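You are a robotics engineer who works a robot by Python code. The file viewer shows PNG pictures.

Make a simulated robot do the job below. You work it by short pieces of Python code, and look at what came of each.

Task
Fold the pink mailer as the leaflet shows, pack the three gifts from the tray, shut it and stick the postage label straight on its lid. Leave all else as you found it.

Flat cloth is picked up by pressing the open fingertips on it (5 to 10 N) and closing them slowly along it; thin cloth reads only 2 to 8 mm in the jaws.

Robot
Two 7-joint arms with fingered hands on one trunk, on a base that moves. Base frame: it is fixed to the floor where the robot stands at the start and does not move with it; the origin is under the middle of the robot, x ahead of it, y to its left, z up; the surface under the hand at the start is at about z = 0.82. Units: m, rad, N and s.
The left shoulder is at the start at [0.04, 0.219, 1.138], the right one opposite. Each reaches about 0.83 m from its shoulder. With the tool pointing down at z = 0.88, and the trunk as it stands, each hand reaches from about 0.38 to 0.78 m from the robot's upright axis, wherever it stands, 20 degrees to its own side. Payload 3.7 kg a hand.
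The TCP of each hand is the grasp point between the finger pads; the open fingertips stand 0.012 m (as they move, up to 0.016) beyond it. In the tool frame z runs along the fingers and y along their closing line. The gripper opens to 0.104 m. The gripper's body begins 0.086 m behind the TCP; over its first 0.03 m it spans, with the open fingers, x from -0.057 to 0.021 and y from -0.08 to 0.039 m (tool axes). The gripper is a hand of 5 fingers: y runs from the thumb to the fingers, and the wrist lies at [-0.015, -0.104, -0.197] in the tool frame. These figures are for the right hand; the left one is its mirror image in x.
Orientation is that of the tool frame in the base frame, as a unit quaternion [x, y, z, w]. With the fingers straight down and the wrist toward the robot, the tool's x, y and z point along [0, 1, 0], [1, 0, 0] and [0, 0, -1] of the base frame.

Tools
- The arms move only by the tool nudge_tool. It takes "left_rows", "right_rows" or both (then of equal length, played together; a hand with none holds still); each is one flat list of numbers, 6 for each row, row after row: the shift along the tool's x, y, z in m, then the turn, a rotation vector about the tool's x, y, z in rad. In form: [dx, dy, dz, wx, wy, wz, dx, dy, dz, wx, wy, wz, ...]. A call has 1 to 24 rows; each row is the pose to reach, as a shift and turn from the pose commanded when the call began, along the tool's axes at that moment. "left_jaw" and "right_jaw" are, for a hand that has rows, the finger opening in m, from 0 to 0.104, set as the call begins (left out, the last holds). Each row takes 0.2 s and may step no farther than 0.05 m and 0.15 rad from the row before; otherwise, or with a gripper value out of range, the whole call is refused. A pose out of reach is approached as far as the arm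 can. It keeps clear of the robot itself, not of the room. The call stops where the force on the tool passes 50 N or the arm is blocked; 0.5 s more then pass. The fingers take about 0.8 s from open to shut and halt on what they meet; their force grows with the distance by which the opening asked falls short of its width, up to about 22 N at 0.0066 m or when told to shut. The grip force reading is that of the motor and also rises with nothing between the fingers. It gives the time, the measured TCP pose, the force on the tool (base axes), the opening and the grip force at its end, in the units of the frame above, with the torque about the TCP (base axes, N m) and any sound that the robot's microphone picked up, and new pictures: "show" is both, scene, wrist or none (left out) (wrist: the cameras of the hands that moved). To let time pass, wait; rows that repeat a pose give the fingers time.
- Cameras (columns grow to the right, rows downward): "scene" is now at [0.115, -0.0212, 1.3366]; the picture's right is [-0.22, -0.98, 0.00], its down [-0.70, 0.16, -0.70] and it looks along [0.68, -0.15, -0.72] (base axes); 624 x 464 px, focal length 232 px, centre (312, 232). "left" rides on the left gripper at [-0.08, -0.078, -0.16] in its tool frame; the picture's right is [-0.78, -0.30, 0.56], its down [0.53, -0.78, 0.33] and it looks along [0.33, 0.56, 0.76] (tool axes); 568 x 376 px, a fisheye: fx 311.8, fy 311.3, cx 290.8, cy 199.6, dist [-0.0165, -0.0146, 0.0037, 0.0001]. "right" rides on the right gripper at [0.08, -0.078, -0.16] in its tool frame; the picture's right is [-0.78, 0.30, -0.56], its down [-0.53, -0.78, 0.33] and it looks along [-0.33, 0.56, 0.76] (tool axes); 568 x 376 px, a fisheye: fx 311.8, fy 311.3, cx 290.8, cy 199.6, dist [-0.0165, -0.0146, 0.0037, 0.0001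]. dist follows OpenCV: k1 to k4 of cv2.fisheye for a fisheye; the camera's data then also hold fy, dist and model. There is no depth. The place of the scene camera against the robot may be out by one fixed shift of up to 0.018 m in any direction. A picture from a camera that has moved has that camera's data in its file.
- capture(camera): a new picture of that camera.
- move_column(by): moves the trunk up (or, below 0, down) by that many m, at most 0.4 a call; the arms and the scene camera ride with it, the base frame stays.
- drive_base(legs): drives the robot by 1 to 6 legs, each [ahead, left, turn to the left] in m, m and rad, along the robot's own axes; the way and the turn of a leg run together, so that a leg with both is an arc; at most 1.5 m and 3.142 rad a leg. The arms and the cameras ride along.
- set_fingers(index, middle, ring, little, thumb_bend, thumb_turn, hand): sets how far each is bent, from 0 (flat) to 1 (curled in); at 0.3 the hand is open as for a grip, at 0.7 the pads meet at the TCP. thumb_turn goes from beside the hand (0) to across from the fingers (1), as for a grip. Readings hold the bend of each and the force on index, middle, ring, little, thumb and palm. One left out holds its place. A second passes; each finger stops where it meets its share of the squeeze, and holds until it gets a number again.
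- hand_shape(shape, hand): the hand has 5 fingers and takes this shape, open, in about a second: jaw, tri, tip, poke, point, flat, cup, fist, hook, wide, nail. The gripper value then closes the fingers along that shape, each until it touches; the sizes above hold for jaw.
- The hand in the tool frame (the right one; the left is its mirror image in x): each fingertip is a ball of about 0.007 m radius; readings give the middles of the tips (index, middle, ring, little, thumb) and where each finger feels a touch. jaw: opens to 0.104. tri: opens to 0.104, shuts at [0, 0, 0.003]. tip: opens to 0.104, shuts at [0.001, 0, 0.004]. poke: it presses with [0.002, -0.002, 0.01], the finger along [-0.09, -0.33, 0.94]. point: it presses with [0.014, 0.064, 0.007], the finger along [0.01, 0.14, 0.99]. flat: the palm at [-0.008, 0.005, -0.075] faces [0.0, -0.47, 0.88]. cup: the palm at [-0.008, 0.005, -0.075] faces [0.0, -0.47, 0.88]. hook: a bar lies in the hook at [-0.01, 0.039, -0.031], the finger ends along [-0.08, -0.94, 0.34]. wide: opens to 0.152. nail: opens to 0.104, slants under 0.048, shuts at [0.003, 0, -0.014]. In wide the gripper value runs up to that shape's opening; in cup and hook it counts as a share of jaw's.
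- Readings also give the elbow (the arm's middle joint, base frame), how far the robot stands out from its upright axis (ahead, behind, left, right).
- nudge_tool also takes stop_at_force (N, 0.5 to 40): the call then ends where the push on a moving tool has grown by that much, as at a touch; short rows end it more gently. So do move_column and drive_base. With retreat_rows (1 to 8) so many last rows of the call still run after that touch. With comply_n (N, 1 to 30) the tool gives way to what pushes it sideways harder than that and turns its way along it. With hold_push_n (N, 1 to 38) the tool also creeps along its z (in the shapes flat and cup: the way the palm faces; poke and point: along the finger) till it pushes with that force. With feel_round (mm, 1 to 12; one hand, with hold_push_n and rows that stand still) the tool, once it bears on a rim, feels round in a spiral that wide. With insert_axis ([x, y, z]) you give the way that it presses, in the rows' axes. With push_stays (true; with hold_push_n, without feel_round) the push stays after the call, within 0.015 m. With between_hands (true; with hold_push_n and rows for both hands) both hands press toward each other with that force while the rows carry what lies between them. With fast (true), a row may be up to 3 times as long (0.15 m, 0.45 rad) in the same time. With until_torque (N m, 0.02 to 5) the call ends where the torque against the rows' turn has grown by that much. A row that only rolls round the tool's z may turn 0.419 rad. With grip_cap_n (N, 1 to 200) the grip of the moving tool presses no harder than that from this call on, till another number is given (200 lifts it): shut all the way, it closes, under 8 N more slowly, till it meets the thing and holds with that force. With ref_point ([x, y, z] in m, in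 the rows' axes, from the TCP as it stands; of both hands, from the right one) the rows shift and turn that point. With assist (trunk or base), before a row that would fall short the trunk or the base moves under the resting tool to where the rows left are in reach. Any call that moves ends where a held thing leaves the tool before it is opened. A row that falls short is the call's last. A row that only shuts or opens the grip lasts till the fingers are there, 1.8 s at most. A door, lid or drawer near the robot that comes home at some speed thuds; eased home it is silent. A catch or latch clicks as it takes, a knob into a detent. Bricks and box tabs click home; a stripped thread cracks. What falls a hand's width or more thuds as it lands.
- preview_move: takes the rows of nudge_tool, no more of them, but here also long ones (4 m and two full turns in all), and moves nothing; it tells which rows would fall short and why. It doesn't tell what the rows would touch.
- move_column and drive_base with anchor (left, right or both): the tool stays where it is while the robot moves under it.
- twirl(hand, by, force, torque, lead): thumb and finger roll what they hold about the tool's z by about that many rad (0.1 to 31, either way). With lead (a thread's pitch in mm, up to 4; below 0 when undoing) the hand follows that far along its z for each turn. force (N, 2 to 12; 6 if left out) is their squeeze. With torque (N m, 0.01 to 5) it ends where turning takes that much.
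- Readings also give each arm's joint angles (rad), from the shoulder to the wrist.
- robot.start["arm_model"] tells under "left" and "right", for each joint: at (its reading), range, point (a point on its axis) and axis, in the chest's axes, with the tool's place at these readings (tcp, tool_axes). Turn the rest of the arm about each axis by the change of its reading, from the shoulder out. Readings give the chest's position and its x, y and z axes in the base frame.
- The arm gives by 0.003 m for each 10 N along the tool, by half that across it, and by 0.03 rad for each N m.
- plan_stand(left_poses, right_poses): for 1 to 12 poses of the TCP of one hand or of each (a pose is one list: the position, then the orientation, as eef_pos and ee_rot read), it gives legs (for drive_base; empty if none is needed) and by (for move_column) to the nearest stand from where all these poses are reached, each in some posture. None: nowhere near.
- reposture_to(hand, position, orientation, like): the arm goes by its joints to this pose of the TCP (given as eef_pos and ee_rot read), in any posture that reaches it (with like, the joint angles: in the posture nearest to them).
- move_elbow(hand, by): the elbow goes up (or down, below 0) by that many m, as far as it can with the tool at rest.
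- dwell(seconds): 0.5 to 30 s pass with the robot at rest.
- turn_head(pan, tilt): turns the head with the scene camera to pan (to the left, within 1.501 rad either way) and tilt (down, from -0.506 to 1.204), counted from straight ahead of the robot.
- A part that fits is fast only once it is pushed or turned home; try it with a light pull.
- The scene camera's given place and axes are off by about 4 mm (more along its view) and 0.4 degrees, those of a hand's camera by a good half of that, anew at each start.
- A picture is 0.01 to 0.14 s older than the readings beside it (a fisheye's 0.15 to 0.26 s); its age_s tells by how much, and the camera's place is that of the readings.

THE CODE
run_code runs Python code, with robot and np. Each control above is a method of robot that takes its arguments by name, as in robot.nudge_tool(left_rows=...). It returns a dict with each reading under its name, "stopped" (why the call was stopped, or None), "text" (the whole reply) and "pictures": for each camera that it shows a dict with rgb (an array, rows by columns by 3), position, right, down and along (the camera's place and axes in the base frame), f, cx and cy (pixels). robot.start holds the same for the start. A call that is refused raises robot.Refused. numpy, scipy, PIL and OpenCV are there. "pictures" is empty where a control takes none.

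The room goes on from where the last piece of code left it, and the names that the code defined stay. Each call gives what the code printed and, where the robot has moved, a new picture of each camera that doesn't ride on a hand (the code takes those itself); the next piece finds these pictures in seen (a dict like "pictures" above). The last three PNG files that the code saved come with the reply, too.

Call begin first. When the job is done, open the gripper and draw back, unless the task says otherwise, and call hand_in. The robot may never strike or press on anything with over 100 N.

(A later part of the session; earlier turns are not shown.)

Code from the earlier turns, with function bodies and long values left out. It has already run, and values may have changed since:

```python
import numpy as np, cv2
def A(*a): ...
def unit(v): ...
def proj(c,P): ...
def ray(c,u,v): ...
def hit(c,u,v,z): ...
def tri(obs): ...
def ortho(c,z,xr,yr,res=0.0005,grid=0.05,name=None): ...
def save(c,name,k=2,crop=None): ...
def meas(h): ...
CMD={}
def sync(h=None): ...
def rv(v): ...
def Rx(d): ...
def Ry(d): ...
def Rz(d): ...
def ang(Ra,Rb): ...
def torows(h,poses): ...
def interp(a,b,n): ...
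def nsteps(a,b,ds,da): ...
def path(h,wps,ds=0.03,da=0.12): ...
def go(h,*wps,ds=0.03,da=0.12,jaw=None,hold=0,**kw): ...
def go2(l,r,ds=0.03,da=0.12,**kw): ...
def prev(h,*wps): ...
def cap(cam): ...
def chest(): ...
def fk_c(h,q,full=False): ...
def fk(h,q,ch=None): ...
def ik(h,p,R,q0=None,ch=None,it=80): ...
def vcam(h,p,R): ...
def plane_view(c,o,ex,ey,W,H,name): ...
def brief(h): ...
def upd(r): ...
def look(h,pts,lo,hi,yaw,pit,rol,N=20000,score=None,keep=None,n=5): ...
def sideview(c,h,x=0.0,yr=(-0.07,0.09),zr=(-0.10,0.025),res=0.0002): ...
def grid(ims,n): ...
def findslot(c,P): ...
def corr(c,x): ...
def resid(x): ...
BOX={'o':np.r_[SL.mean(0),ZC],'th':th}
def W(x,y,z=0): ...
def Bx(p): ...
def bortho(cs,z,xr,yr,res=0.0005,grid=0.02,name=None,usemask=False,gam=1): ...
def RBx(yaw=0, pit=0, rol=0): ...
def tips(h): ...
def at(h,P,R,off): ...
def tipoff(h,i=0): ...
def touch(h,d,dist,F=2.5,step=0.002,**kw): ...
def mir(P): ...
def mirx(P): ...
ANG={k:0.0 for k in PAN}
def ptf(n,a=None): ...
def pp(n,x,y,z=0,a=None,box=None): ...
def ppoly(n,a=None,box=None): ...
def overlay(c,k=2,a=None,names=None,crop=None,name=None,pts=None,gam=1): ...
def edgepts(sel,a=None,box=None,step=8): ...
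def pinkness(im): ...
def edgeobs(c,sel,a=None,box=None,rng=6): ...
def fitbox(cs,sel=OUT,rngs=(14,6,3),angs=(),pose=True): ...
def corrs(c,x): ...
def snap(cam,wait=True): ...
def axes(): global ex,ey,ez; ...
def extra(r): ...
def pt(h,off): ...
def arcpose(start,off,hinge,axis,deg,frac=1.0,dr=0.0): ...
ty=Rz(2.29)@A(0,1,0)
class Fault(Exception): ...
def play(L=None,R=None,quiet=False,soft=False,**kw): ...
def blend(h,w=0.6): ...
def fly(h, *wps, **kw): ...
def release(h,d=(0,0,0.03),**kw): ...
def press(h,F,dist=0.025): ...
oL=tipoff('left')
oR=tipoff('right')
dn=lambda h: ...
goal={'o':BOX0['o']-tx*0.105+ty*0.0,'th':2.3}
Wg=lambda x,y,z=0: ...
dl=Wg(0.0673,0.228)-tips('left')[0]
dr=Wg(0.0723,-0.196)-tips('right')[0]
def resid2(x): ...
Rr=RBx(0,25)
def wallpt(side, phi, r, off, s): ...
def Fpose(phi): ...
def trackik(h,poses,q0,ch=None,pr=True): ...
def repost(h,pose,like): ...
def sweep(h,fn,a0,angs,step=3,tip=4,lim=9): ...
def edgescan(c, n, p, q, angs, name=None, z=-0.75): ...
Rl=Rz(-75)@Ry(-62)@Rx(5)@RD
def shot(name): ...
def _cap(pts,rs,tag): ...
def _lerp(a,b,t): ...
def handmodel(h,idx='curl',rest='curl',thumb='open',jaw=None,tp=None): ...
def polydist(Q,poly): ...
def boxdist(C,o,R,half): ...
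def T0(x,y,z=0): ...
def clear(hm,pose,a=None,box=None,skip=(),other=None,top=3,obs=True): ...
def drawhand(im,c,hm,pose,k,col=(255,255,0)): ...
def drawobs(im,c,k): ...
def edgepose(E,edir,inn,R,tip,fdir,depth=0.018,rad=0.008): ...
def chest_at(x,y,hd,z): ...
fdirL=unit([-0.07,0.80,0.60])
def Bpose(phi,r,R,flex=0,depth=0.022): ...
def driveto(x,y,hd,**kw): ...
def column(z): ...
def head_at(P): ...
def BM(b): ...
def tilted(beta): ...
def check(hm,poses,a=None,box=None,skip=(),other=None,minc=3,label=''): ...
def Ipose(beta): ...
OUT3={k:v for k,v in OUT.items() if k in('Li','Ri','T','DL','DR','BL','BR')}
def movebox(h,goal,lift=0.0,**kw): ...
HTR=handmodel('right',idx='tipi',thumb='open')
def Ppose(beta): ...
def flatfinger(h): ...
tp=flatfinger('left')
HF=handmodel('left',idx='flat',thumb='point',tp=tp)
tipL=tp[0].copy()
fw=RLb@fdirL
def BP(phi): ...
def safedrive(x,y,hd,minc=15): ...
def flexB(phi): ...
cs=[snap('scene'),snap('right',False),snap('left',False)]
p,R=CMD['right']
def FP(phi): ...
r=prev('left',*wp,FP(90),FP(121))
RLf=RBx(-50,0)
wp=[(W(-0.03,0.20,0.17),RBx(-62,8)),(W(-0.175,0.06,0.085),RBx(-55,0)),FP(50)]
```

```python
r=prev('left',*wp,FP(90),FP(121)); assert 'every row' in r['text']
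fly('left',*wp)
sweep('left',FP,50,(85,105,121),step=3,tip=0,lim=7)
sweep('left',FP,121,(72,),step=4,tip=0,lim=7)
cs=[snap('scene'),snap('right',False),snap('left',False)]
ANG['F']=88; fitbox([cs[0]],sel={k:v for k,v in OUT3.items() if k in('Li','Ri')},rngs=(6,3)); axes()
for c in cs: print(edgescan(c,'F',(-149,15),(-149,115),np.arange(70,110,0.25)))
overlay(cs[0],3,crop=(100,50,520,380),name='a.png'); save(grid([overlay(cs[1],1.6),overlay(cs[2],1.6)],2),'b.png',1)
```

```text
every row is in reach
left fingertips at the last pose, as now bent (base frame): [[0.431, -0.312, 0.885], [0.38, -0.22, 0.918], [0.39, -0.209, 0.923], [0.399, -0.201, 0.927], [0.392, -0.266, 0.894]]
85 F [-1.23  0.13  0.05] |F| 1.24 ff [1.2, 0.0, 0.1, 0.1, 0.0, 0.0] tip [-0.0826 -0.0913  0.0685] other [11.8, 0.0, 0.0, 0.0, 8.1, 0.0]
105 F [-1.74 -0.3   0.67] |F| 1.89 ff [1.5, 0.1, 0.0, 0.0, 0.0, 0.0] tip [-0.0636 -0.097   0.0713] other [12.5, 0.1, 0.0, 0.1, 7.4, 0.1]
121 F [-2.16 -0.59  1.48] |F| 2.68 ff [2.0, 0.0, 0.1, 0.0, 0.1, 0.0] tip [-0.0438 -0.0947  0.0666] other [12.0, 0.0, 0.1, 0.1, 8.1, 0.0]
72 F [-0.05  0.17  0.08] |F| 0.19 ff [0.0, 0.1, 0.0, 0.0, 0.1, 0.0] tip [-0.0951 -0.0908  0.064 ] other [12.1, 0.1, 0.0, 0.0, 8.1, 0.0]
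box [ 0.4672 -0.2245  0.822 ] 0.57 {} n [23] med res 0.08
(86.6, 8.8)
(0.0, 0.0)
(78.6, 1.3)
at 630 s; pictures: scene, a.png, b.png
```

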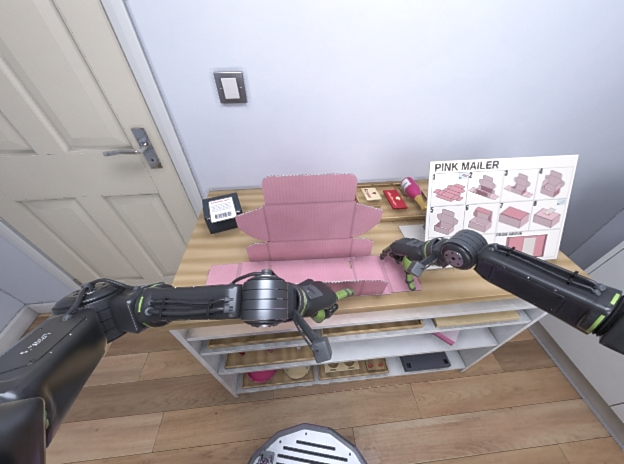

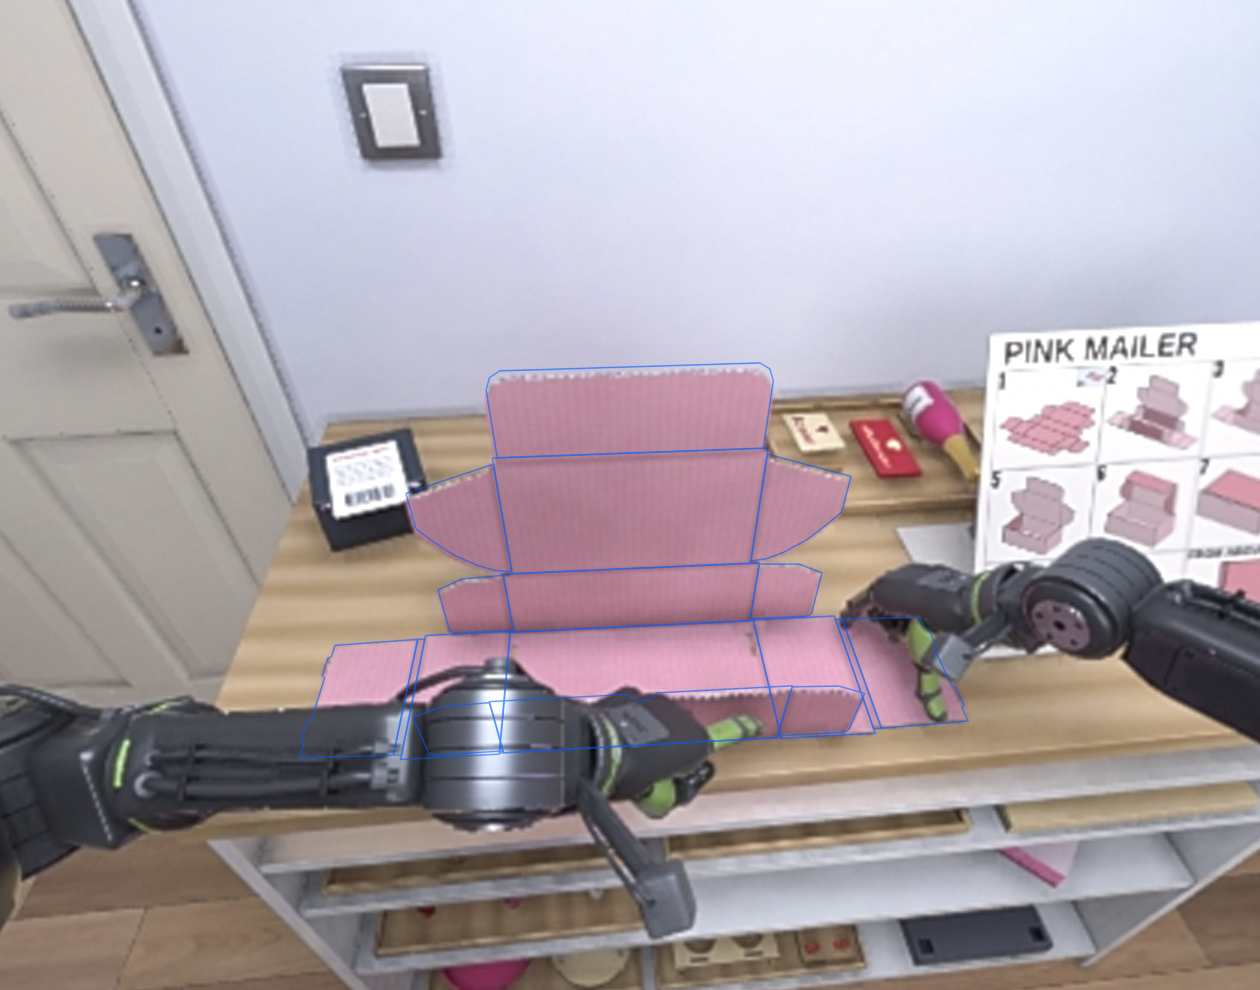

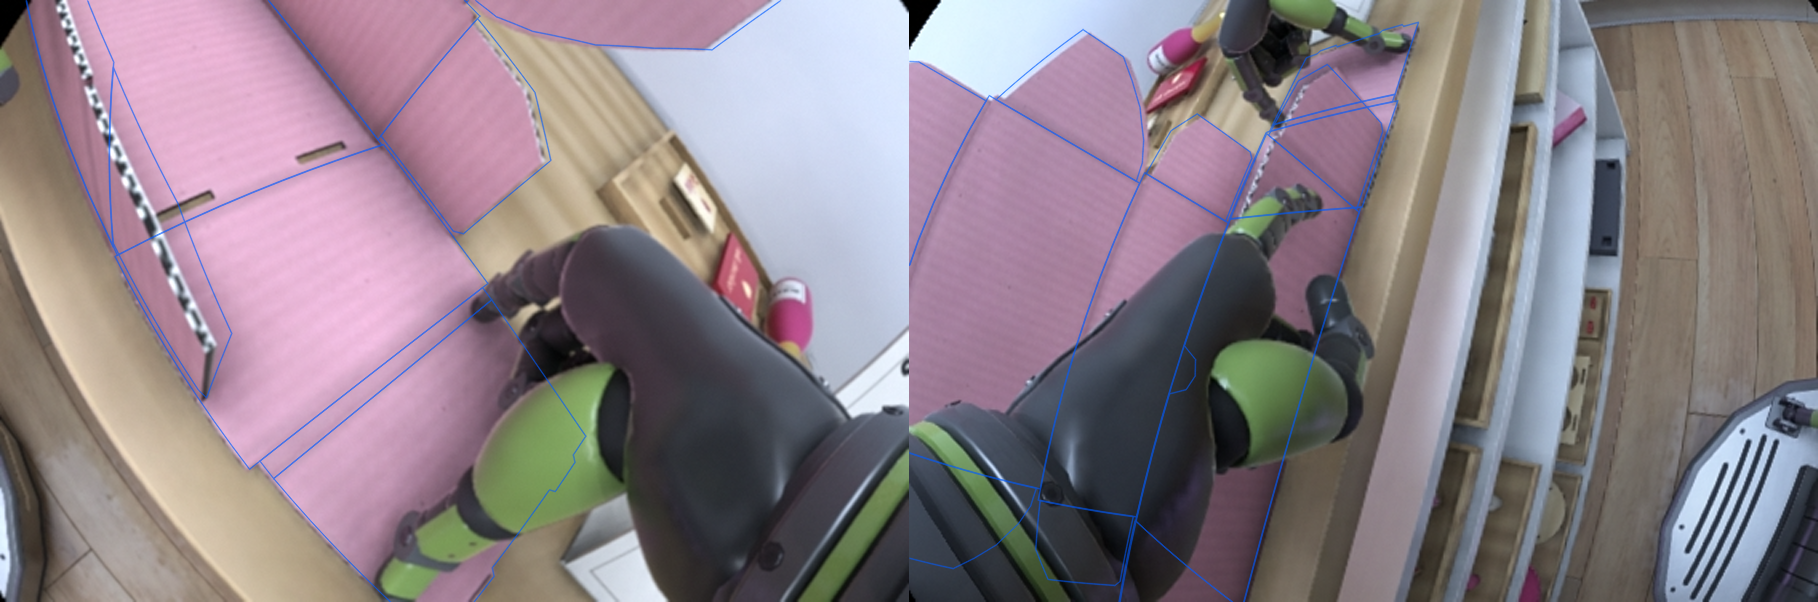

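```python
fitbox(cs[:2],sel={k:v for k,v in OUT3.items() if k in('Li','Ri')},rngs=(6,3)); axes()
def Fang(c,s=-1): return edgescan(c,'F',(-149,s*60),(-148,s*135),np.arange(70,110,0.25))
def Bang(c,s=-1): return edgescan(c,'B',(147,s*122),(145,s*158),np.arange(70,110,0.25))
print(Fang(cs[1]),Bang(cs[1]),Fang(cs[0]))
sweep('left',FP,72,(124.5,72),step=4,tip=0,lim=7)
cs=[snap('scene'),snap('right',False),snap('left',False)]
print(Fang(cs[1]),Bang(cs[1]),Fang(cs[0]))
ANG['B']=90
overlay(cs[1],3,name='a.png');
```

```text
box [ 0.4665 -0.2242  0.822 ] 0.43 {} n [23, 10] med res 0.17
(84.1, 91.4) (91.9, 17.4) (85.3, 11.2)
124.5 F [-2.58  0.24  1.11] |F| 2.82 ff [2.1, 0.1, 0.1, 0.0, 0.0, 0.0] tip [-0.039  -0.0915  0.0636] other [11.8, 0.1, 0.1, 0.0, 8.5, 0.0]
72 F [0.1  0.18 0.04] |F| 0.21 ff [0.0, 0.0, 0.0, 0.0, 0.0, 0.0] tip [-0.0938 -0.0895  0.0624] other [12.1, 0.0, 0.0, 0.0, 8.4, 0.0]
(89.4, 76.9) (92.3, 18.9) (90.4, 12.9)
at 642 s; pictures: scene, a.png
```

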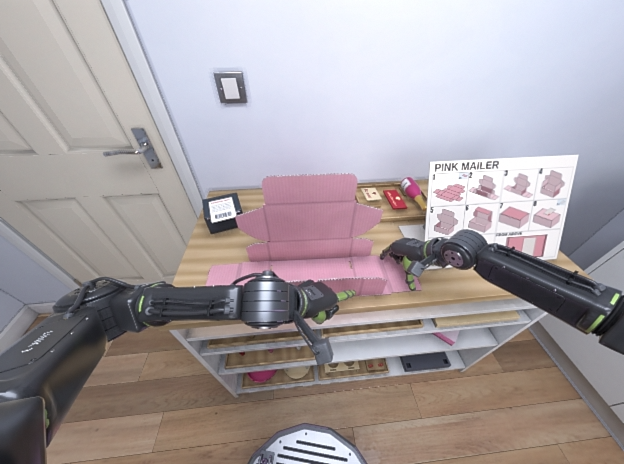

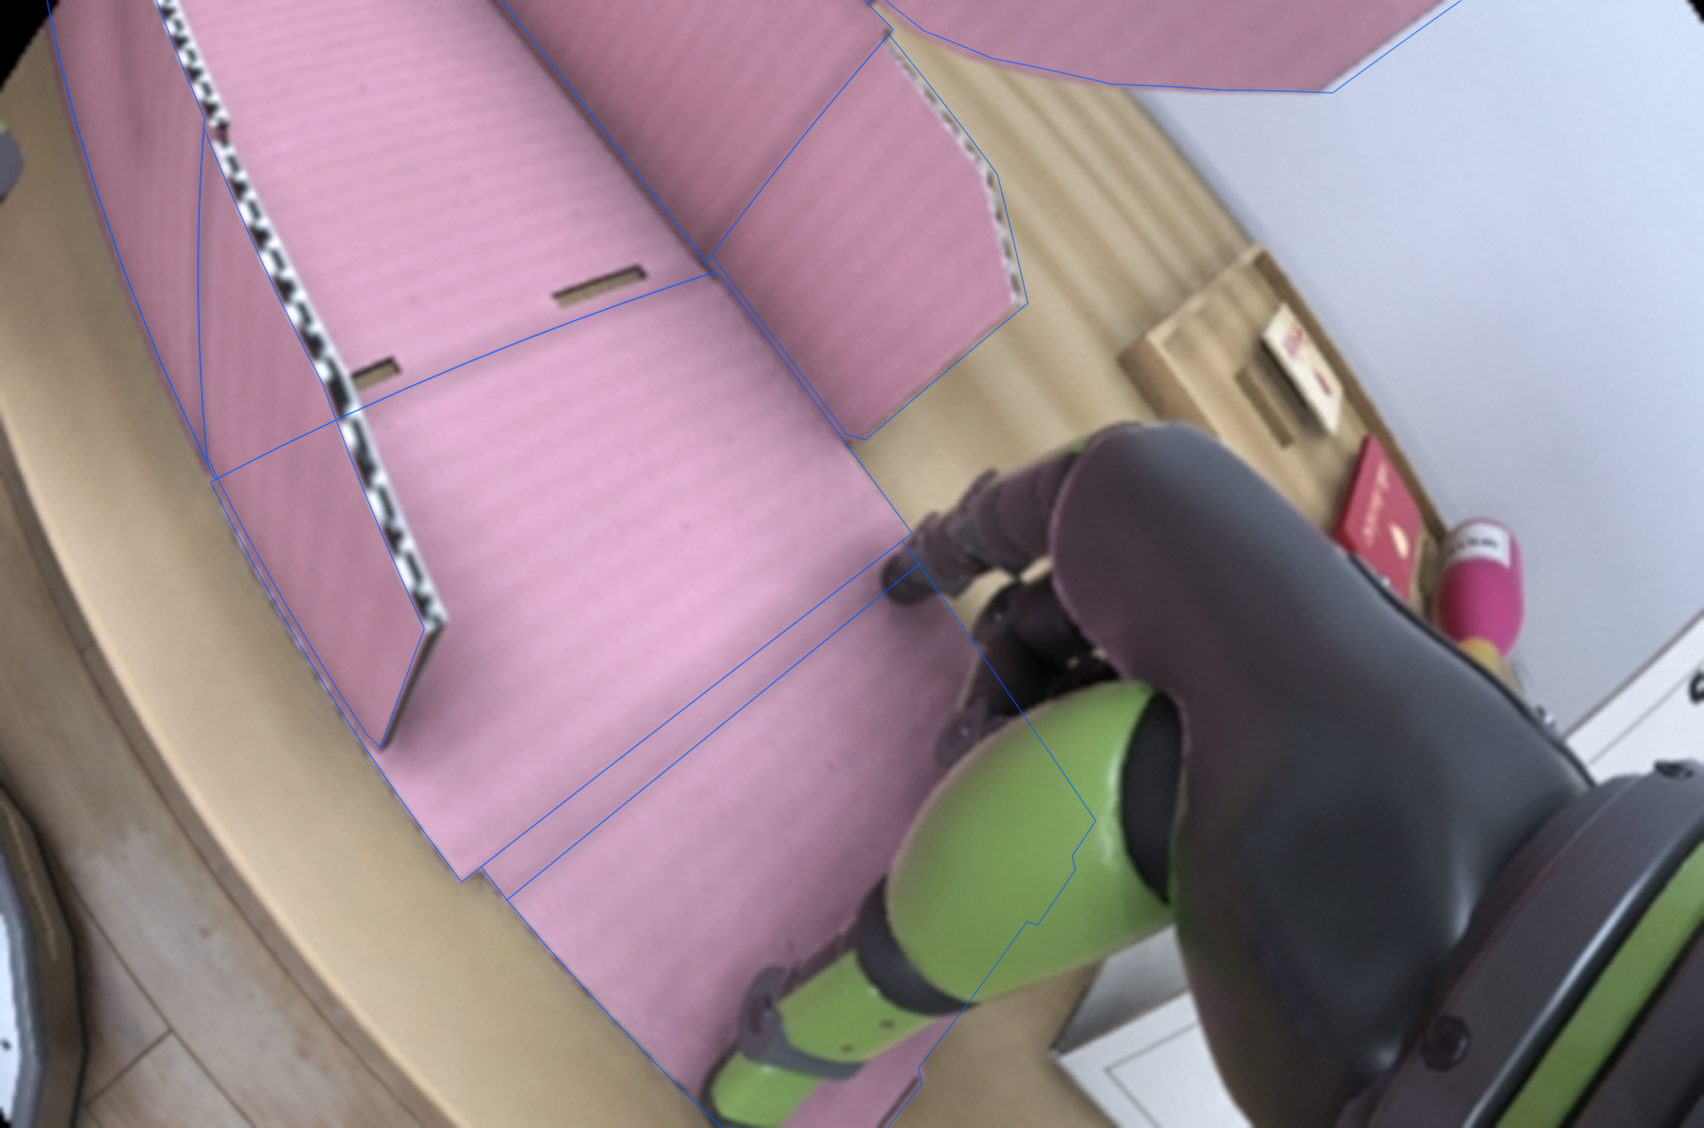

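```python
ANG['F']=89.5; ANG['B']=91
release('right',(0,0,0.04))
wp=[(CMD['left'][0]+A(-0.02,0.03,0.06),CMD['left'][1]),(W(-0.08,0.22,0.12),RBx(-20,10))]; print(check(HF,path('left',wp))); fly('left',*wp)
fly('right',(W(-0.05,-0.26,0.10),RBx(10,10)))
upd(robot.hand_shape(shape='point',hand='left')); upd(robot.hand_shape(shape='point',hand='right')); upd(robot.dwell(seconds=1))
oL=tipoff('left'); oR=tipoff('right'); print(oL,oR)
HPl=handmodel('left',idx='point',thumb='point'); HPr=handmodel('right',idx='point',thumb='point'); HM={'left':HPl,'right':HPr}
fly('right',CMD['right'][0]+A(0,0.0,0.03))
safedrive(-0.11,-0.235,0.0); head_at(W(0.0,0,0.05))
cs=[snap('scene'),snap('right',False),snap('left',False)]
SIDE={'Li':[0,1,5,9,10],'Ri':[0,1,5,9,10],'L':[0,2],'R':[0,2]}
fitbox(cs,sel=SIDE,rngs=(8,4)); axes()
Rl=RBx(0,12); Rr=RBx(0,12)
wl=[at('left',W(0.076,0.245,0.07),Rl,oL),at('left',W(0.076,0.245,0.018),Rl,oL)]; wr=[at('right',W(0.076,-0.235,0.07),Rr,oR),at('right',W(0.076,-0.235,0.018),Rr,oR)]
print(check(HPl,path('left',wl)),check(HPr,path('right',wr)))
fly('left',*wl); fly('right',*wr)
for h in('left','right'):
    r=touch(h,[0,0,-1],0.02,F=2,quiet=True); print(Bx(tips(h)[0]))
goal={'o':T0(-0.180,0.0,0.002),'th':2.3}; print(goal,BOX)
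dl=Wg(0.0665,0.245)-tips('left')[0]; dr=Wg(0.0665,-0.235)-tips('right')[0]; dl[2]=dr[2]=0; dl-=ty*(dl@ty); dr-=ty*(dr@ty); print(dl,dr)
r=go2((CMD['left'][0]+dl,CMD['left'][1]),(CMD['right'][0]+dr,CMD['right'][1]),ds=0.004,hold_push_n=1.2)
r=go2((CMD['left'][0]+A(0.005,0,0.08),CMD['left'][1]),(CMD['right'][0]+A(0.005,0,0.08),CMD['right'][1]),quiet=True,soft=True); sync()
BOX.update(goal)
cs=[snap('scene'),snap('right',False),snap('left',False)]
fitbox(cs,sel=SIDE,rngs=(12,8,4)); axes()
overlay(cs[0],3,crop=(100,50,520,380),name='a.png'); save(grid([overlay(cs[1],1.6),overlay(cs[2],1.6)],2),'b.png',1)
```

```text
!! far from aim R p=[ 0.471  -0.4653  0.8548] err=[ -4.2  -1.  -15.3] ang=0.029 F=[-0.5, 0.2, -0.1] T=[0.01, 0.01, -0.01] open=0.0948 ff=[0.0, 0.1, 0.0, 0.0, 0.0, 0.0]
(27.0, 'i2', 'F')
L p=[ 0.3201 -0.1548  0.9272] err=[ -64.7 -150.   -14.8] ang=0.415 F=[-0.5, -0.1, 1.1] T=[-0.01, 0.01, -0.01] open=0.0463 ff=[0.1, 0.0, 0.0, 0.1, 0.0, 0.1]
  >> ['left hand out of reach, approached as far as the arm can: row 3 (row 3: joint 4 at its end (1 is at the shoulder); short by 0.026 m and 0.07 rad)']
Traceback (most recent call last):
  File "code70", line 4, in <module>
    wp=[(CMD['left'][0]+A(-0.02,0.03,0.06),CMD['left'][1]),(W(-0.08,0.22,0.12),RBx(-20,10))]; print(check(HF,path('left',wp))); fly('left',*wp)
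                                                                                                                                ~~~^^^^^^^^^^^^
  File "code30", line 34, in fly
    r=go(h,w,**kw)
  File "code30", line 24, in play
    if r['bad'] and not soft: raise Fault('move fell short or stopped')
                              ^^^^^^^^^^^^^^^^^^^^^^^^^^^^^^^^^^^^^^^^^
Fault: move fell short or stopped
at 649 s; pictures: scene
```

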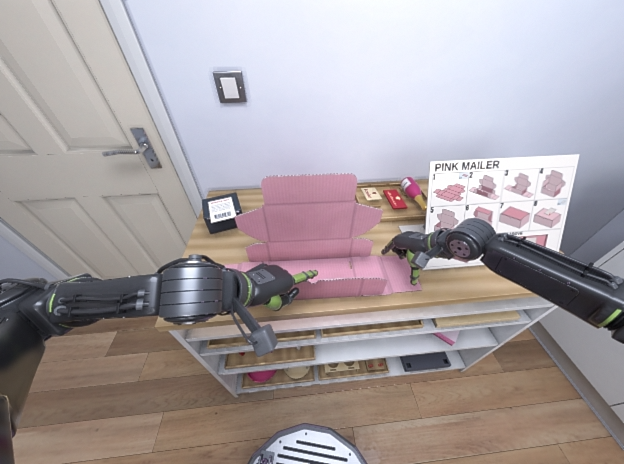

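```python
fly('right',(W(-0.05,-0.26,0.11),RBx(10,10)))
driveto(-0.11,-0.235,0.0,anchor='both'); head_at(W(0.0,0,0.05))
wp=[(W(-0.06,0.22,0.14),RBx(-15,10))]; print(check(HF,path('left',wp))); fly('left',*wp)
upd(robot.hand_shape(shape='point',hand='left')); upd(robot.hand_shape(shape='point',hand='right')); upd(robot.dwell(seconds=1))
oL=tipoff('left'); oR=tipoff('right'); print(oL,oR)
HPl=handmodel('left',idx='point',thumb='point'); HPr=handmodel('right',idx='point',thumb='point'); HM={'left':HPl,'right':HPr}
cs=[snap('scene'),snap('right',False),snap('left',False)]
SIDE={'Li':[0,1,5,9,10],'Ri':[0,1,5,9,10],'L':[0,2],'R':[0,2]}
fitbox(cs,sel=SIDE,rngs=(8,4)); axes()
Rl=RBx(0,12); Rr=RBx(0,12)
wl=[at('left',W(0.076,0.245,0.07),Rl,oL),at('left',W(0.076,0.245,0.018),Rl,oL)]; wr=[at('right',W(0.076,-0.235,0.07),Rr,oR),at('right',W(0.076,-0.235,0.018),Rr,oR)]
print(check(HPl,path('left',wl)),check(HPr,path('right',wr)))
fly('left',*wl); fly('right',*wr)
for h in('left','right'):
    r=touch(h,[0,0,-1],0.02,F=2,quiet=True); print(Bx(tips(h)[0]))
goal={'o':T0(-0.180,0.0,0.002),'th':2.3}; print(goal,BOX)
dl=Wg(0.0665,0.245)-tips('left')[0]; dr=Wg(0.0665,-0.235)-tips('right')[0]; dl[2]=dr[2]=0; dl-=ty*(dl@ty); dr-=ty*(dr@ty); print(dl,dr)
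r=go2((CMD['left'][0]+dl,CMD['left'][1]),(CMD['right'][0]+dr,CMD['right'][1]),ds=0.004,hold_push_n=1.2)
r=go2((CMD['left'][0]+A(0.005,0,0.08),CMD['left'][1]),(CMD['right'][0]+A(0.005,0,0.08),CMD['right'][1]),quiet=True,soft=True); sync()
BOX.update(goal)
cs=[snap('scene'),snap('right',False),snap('left',False)]
fitbox(cs,sel=SIDE,rngs=(12,8,4)); axes()
overlay(cs[0],3,crop=(100,50,520,380),name='a.png'); save(grid([overlay(cs[1],1.6),overlay(cs[2],1.6)],2),'b.png',1)
```

```text
base [-0.1076, -0.2343, -0.0] []
(32.8, 'i2', 'DL')
[-0.0138  0.0632 -0.0007] [0.0131 0.059  0.0024]
box [ 0.4661 -0.2237  0.822 ] 0.69 {} n [78, 38, 31] med res 0.27
(11.3, 'i2', 'table') (15.2, 'i2', 'table')
L p=[0.4786 0.0369 0.8119] err=[ 1.8 -0.5  6.1] ang=0.006 F=[0.2, 1.2, 1.5] T=[-0.02, -0.08, 0.01] open=0.0001 ff=[1.2, 0.1, 0.0, 0.0, 0.1, 0.1]
  >> ['left: [[-0.0135, 0.0618, 0.005], -, -, -, -]', 'stopped in row 11 (left hand): FORCEhe tool got']
[0.0783 0.2457 0.0033]
R p=[ 0.4866 -0.4715  0.814 ] err=[0.4 0.1 4.3] ang=0.003 F=[-0.3, 0.5, 0.1] T=[-0.04, 0.0, 0.01] open=0.0959 ff=[0.1, 0.0, 0.0, 0.0, 0.1, 0.0]
  >> ['left: [[-0.0135, 0.0609, 0.0062], -, -, -, -]', 'stopped in row 11 (right hand): FORCEhe tool got']
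[ 0.0797 -0.2343  0.0067]
{'o': array([ 0.4065, -0.2247,  0.822 ]), 'th': 2.3} {'o': array([ 0.4661, -0.2237,  0.822 ]), 'th': np.float64(0.6853329932408104)}
[-0.076 -0.003  0.   ] [-0.0661 -0.0026  0.    ]
L p=[0.4038 0.0335 0.8105] err=[ 1.2 -0.4 -1.4] ang=0.011 F=[2.0, -0.1, 4.6] T=[-0.07, -0.26, 0.02] open=0.0001 ff=[5.4, 0.0, 0.0, 0.0, 0.0, 0.0]
R p=[ 0.4234 -0.4744  0.8105] err=[ 2.9 -0.3 -3.5] ang=0.015 F=[2.0, 0.4, 5.0] T=[0.07, -0.3, -0.03] open=0.0959 ff=[5.1, 0.0, 0.1, 0.0, 0.0, 0.0]
  >> ['left: [[-0.0138, 0.0618, 0.0037], -, -, -, -]', 'right: [[0.0141, 0.0614, 0.0037], -, -, -, -]']
box [ 0.4021 -0.227   0.822 ] 2.42 {} n [41, 18, 15] med res 0.2
at 681 s; pictures: scene, a.png, b.png
```

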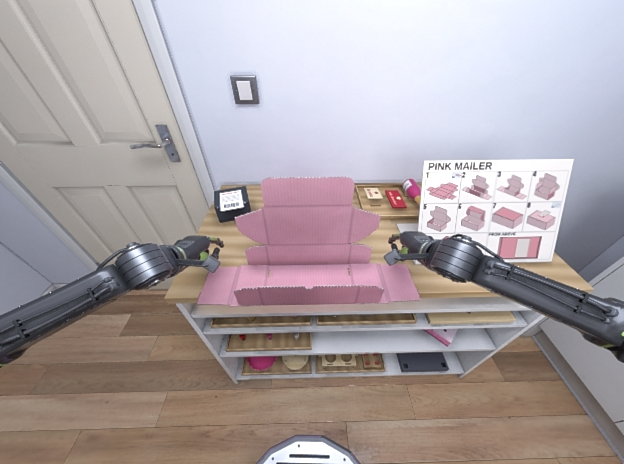

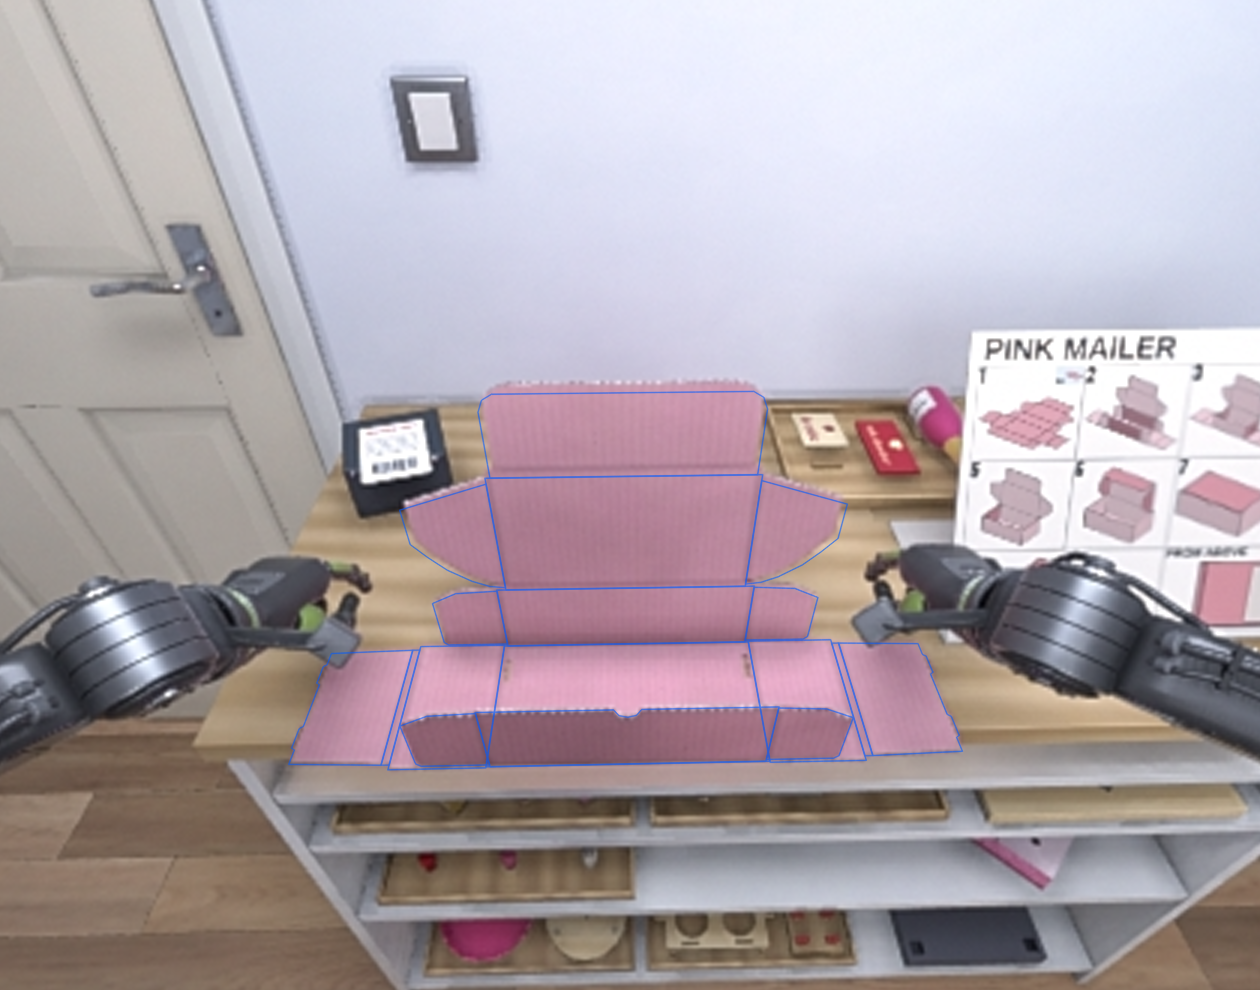

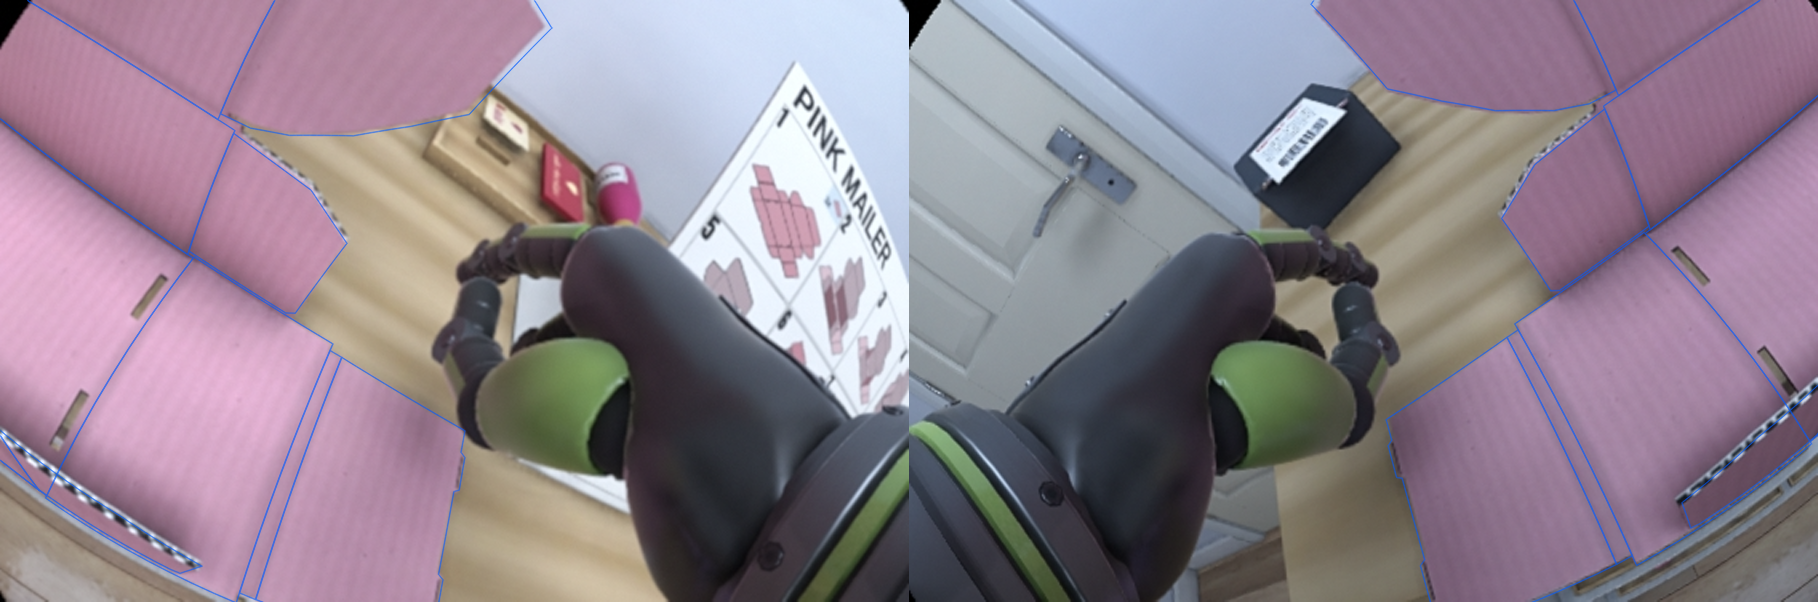

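```python
ANG['B']=89; ANG['F']=89.5
tpF={'left':tp.copy(),'right':tp*A(-1,1,1)}
HFs={h:handmodel(h,idx='flat',thumb='point',tp=tpF[h]) for h in tpF}
HTs={h:handmodel(h,idx='tipi',thumb='open') for h in tpF}
def earpose(h,ear,psi,o,r=48,z=24):
    sg=1 if ear[1]=='L' else -1; fb=1 if ear[0]=='B' else -1
    a=dict(ANG); a[ear]=psi; P=pp(ear,fb*(67+z),sg*(119.5+r),-9.0,a)
    yaw=np.interp(psi,[0,125],o[:2]); R=RBx(sg*yaw,o[2],sg*o[3]); a[ear]=max(psi,0)
    return at(None,P,R,tpF[h][0]),a
holdR=(W(-0.012,-0.005,0.009),RBx(80)); print(clear(HTs['right'],holdR,skip=[('i','base'),('t','base'),('i','table'),('t','table')]),ik('right',*holdR))
def search_ear(h,ear,hold,ranges,N=250):
    oh='right' if h=='left' else 'left'; rng=np.random.default_rng(0); out=[]
    for i in range(N):
        o=[rng.uniform(*x) for x in ranges]; m=99
        for psi in (125,-10,30,60,95):
            pose,a=earpose(h,ear,psi,o); w=clear(HFs[h],pose,a,skip=[('i2',ear),('i1',ear)] ,other=(HTs[oh],hold),top=1)[0]; w2=clear(HFs[h],pose,a,skip=[('i2',ear)],top=1,obs=False)[0]
            m=min(m,w[0],w2[0]+6)
            if m<0: break
        out.append((m,o))
    out.sort(key=lambda x:-x[0])
    for m,o in out[:5]:
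        q=None; es=[]
        for psi in (-10,60,125): q,e=ik(h,*earpose(h,ear,psi,o)[0],q); es.append(round(e,4))
        print(ear,round(m,1),np.round(o),es,np.round(q,2))
    return out
sB=search_ear('left','BL',holdR,[(-110,-70),(-100,-50),(-30,5),(-20,25)])
ANG['BL']=93
sF=search_ear('left','FL',holdR,[(-70,-20),(-105,-60),(-30,5),(-20,25)])
ANG['BL']=0
```

```text
[(28.5, 't0', 'F'), (29.4, 'palm0', 'lid'), (30.5, 'l0', 'B')] (array([ 1.297 ,  0.4255, -1.5964,  1.3731,  1.728 , -0.8323, -0.6451]), np.float64(9.624186553503543e-07))
BL 14.9 [-108.  -63.   -8.  -19.] [np.float64(0.0801), np.float64(0.0167), np.float64(0.0858)] [ 1.27  0.19 -1.18  0.07  1.81 -1.57 -1.16]
BL 14.6 [-103.  -62.   -0.  -14.] [np.float64(0.0683), np.float64(0.0), np.float64(0.0)] [ 0.95  0.84 -1.13  1.44  1.74 -1.05 -0.6 ]
BL 14.3 [-107.  -84.    2.    1.] [np.float64(0.0444), np.float64(0.0), np.float64(0.0)] [ 1.05  0.75 -1.19  1.25  1.83 -1.1  -1.17]
BL 14.2 [-107.  -58.   -2.   -9.] [np.float64(0.0608), np.float64(0.0), np.float64(0.0)] [ 0.99  0.88 -1.2   1.57  1.6  -0.97 -0.42]
BL 14.2 [-107.  -56.    3.   -8.] [np.float64(0.0685), np.float64(0.0), np.float64(0.0)] [ 0.93  0.93 -1.19  1.62  1.61 -0.83 -0.44]
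FL 15.5 [-26. -78.  -2. -12.] [np.float64(0.0001), np.float64(0.0), np.float64(0.0001)] [ 0.97  0.81 -1.1   1.42  1.75 -1.24 -0.84]
FL 15.4 [-54. -97.   1.  17.] [np.float64(0.0), np.float64(0.0), np.float64(0.0001)] [ 1.03  0.88 -1.25  1.51  1.79 -0.94 -1.37]
FL 15.4 [ -50. -105.   -4.   18.] [np.float64(0.0), np.float64(0.0), np.float64(0.0)] [ 1.07  0.82 -1.24  1.44  1.75 -1.06 -1.48]
FL 15.3 [-36. -91.  -5.   1.] [np.float64(0.0001), np.float64(0.0), np.float64(0.0002)] [ 1.03  0.78 -1.14  1.42  1.67 -1.24 -1.07]
FL 15.3 [-35. -91.   1.  -8.] [np.float64(0.0), np.float64(0.0002), np.float64(0.0)] [ 1.03  0.71 -1.14  1.21  1.84 -1.33 -1.18]
at 681 s; pictures: none, as the robot has not moved
```

```python
def tipshape(h):
    upd(robot.hand_shape(shape='tip',hand=h)); go(h,CMD[h],jaw=0.104,hold=3,quiet=True); HM[h]=HTs[h]
def flatshape(h):
    t=flatfinger(h); tpF[h]=t; HFs[h]=handmodel(h,idx='flat',thumb='point',tp=t); HM[h]=HFs[h]; print(h,t[0],t[4])
def oth(h):
    o='right' if h=='left' else 'left'; return (HM[o],meas(o))
def safe(h,*wps,minc=4,skip=(),a=None,**kw):
    w=check(HM[h],path(h,wps,ds=0.012),a,skip=skip,other=oth(h),minc=minc,label=h)
    r=robot.preview_move(**{h+'_rows':torows(h,[(np.array(x[0]),x[1]) if isinstance(x,tuple) else (np.array(x),CMD[h][1]) for x in wps])})
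    if 'every row' not in r['text']: raise Fault(r['text'].split('\n')[0])
    return fly(h,*wps,**kw)
def hold(h,pose,F=18):
    up=(pose[0]+A(0,0,0.125),pose[1]); safe(h,up,(pose[0]+A(0,0,0.014),pose[1]))
    r=touch(h,[0,0,-1],0.024,quiet=True)
    if not r['stopped']: raise Fault('no touch')
    return go(h,CMD[h],hold=8,hold_push_n=F,push_stays=True,insert_axis=[float(x) for x in CMD[h][1].T@A(0,0,-1)])
fly('right',(W(-0.03,-0.20,0.15),RBx(30,0)))
tipshape('right'); flatshape('left')
hold('right',holdR)
oB=[-84,-64,-2,-5]
for psi in (-25,0,30,60,95,125):
    pose,a=earpose('left','BL',psi,oB); print(psi,clear(HFs['left'],pose,a,skip=[('i2','BL')],other=oth('left')),round(ik('left',*pose)[1],4))
```

```text
left [-0.0115  0.0978 -0.027 ] [-0.0112  0.0353 -0.034 ]
R p=[ 0.3905 -0.2335  0.832 ] err=[ 0.  -0.9 11.1] ang=0.003 F=[-0.4, -0.4, 2.3] T=[0.03, -0.01, 0.03] open=0.0948 ff=[0.9, 0.0, 0.0, 0.0, 0.4, 0.0]
  >> ['right: [[0.0, 0.057, 0.009], -, -, -, [0.0002, -0.0597, 0.0086]]', 'stopped in row 10 (right hand): FORCEhe tool got']
R p=[ 0.3928 -0.2326  0.8291] err=[ 2.3  0.9 -2.9] ang=0.009 F=[-1.9, -2.7, 18.7] T=[-0.27, 0.06, -0.04] open=0.0958 ff=[7.5, 0.0, 0.0, 0.0, 10.6, 0.1] meanF=[-0.62, -1.75, 14.9]
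  >> ['right: [[0.0009, 0.0586, 0.0065], -, -, -, [0.003, -0.0663, 0.0077]]']
-25 [(18.2, 'i2', 'table'), (20.0, 'i1', 'BL'), (26.3, 't2', 'Li')] 0.0013
0 [(0.7, 'i1', 'BL'), (17.9, 'i2', 'L'), (18.5, 'i2', 'table')] 0.0
30 [(5.4, 'i1', 'BL'), (17.0, 'i2', 'L'), (19.0, 'i2', 'table')] 0.0001
60 [(9.1, 'i1', 'BL'), (17.3, 'i2', 'L'), (19.3, 'i2', 'table')] 0.0
95 [(11.2, 'i1', 'BL'), (17.5, 'i2', 'L'), (17.6, 'i2', 'base')] 0.0
125 [(10.8, 'i1', 'BL'), (17.5, 'i2', 'base'), (19.5, 'i2', 'table')] 0.0
at 701 s; pictures: scene
```

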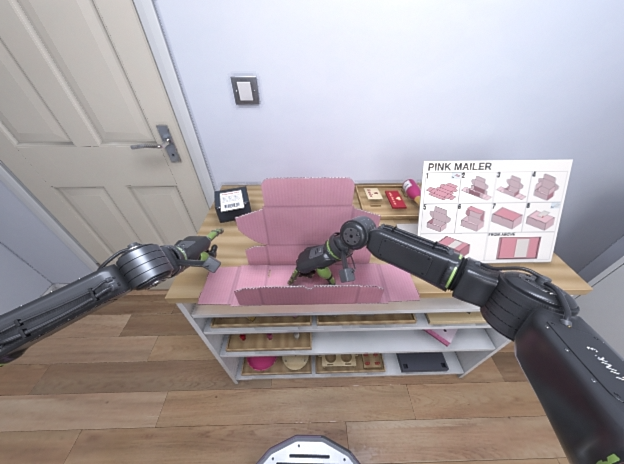

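```python
oB=[-80,-64,-2,-5]
EP=lambda psi: earpose('left','BL',psi,oB,z=21)[0]
p0=EP(-14); f0=p0[1]@fdirL
safe('left',(p0[0]-f0*0.05+A(-0.01,0.01,0.03),p0[1]),(p0[0]-f0*0.04,p0[1]),p0)
sweep('left',EP,-14,(10,25,45,70,95,120),step=4,tip=0,lim=8)
c1=[snap('scene',False),snap('right',False),snap('left',False)]
sweep('left',EP,120,(70,),step=5,tip=0,lim=8)
cs=[snap('scene'),snap('right',False),snap('left',False)]
ANG['BL']=118; ims=[overlay(c1[1],1.6),overlay(c1[2],1.6)]; ANG['BL']=90
save(grid(ims+[overlay(cs[1],1.6),overlay(cs[2],1.6)],2),'b.png',1); overlay(cs[0],5,crop=(190,200,430,320),name='a.png');
```

```text
10 F [0.62 0.3  0.09] |F| 0.7 ff [0.9, 0.0, 0.0, 0.1, 0.1, 0.0] tip [0.0674 0.1695 0.02  ] other [9.0, 0.1, 0.0, 0.1, 9.4, 0.0]
25 F [ 0.86  0.77 -0.61] |F| 1.31 ff [1.4, 0.1, 0.0, 0.0, 0.1, 0.1] tip [0.0559 0.1634 0.0231] other [9.4, 0.0, 0.0, 0.0, 8.9, 0.1]
45 F [1.25 0.99 0.05] |F| 1.6 ff [0.8, 0.1, 0.0, 0.0, 0.0, 0.1] tip [0.0484 0.1583 0.0273] other [9.1, 0.0, 0.1, 0.0, 9.2, 0.1]
70 F [ 0.35  0.86 -0.12] |F| 0.93 ff [0.8, 0.0, 0.0, 0.0, 0.1, 0.0] tip [0.0262 0.1509 0.0158] other [9.5, 0.1, 0.0, 0.0, 8.7, 0.0]
95 F [-0.08  0.91 -0.04] |F| 0.92 ff [0.6, 0.0, 0.0, 0.0, 0.0, 0.0] tip [0.0122 0.1258 0.0191] other [9.1, 0.0, 0.1, 0.1, 9.2, 0.0]
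120 F [-0.49  0.71  0.25] |F| 0.9 ff [0.9, 0.0, 0.0, 0.0, 0.0, 0.1] tip [0.0147 0.1113 0.0125] other [9.1, 0.1, 0.0, 0.1, 9.1, 0.0]
70 F [ 0.12  0.54 -0.11] |F| 0.56 ff [0.0, 0.0, 0.1, 0.0, 0.1, 0.0] tip [0.0256 0.1466 0.0188] other [9.4, 0.0, 0.1, 0.1, 8.9, 0.1]
at 729 s; pictures: scene, b.png, a.png
```

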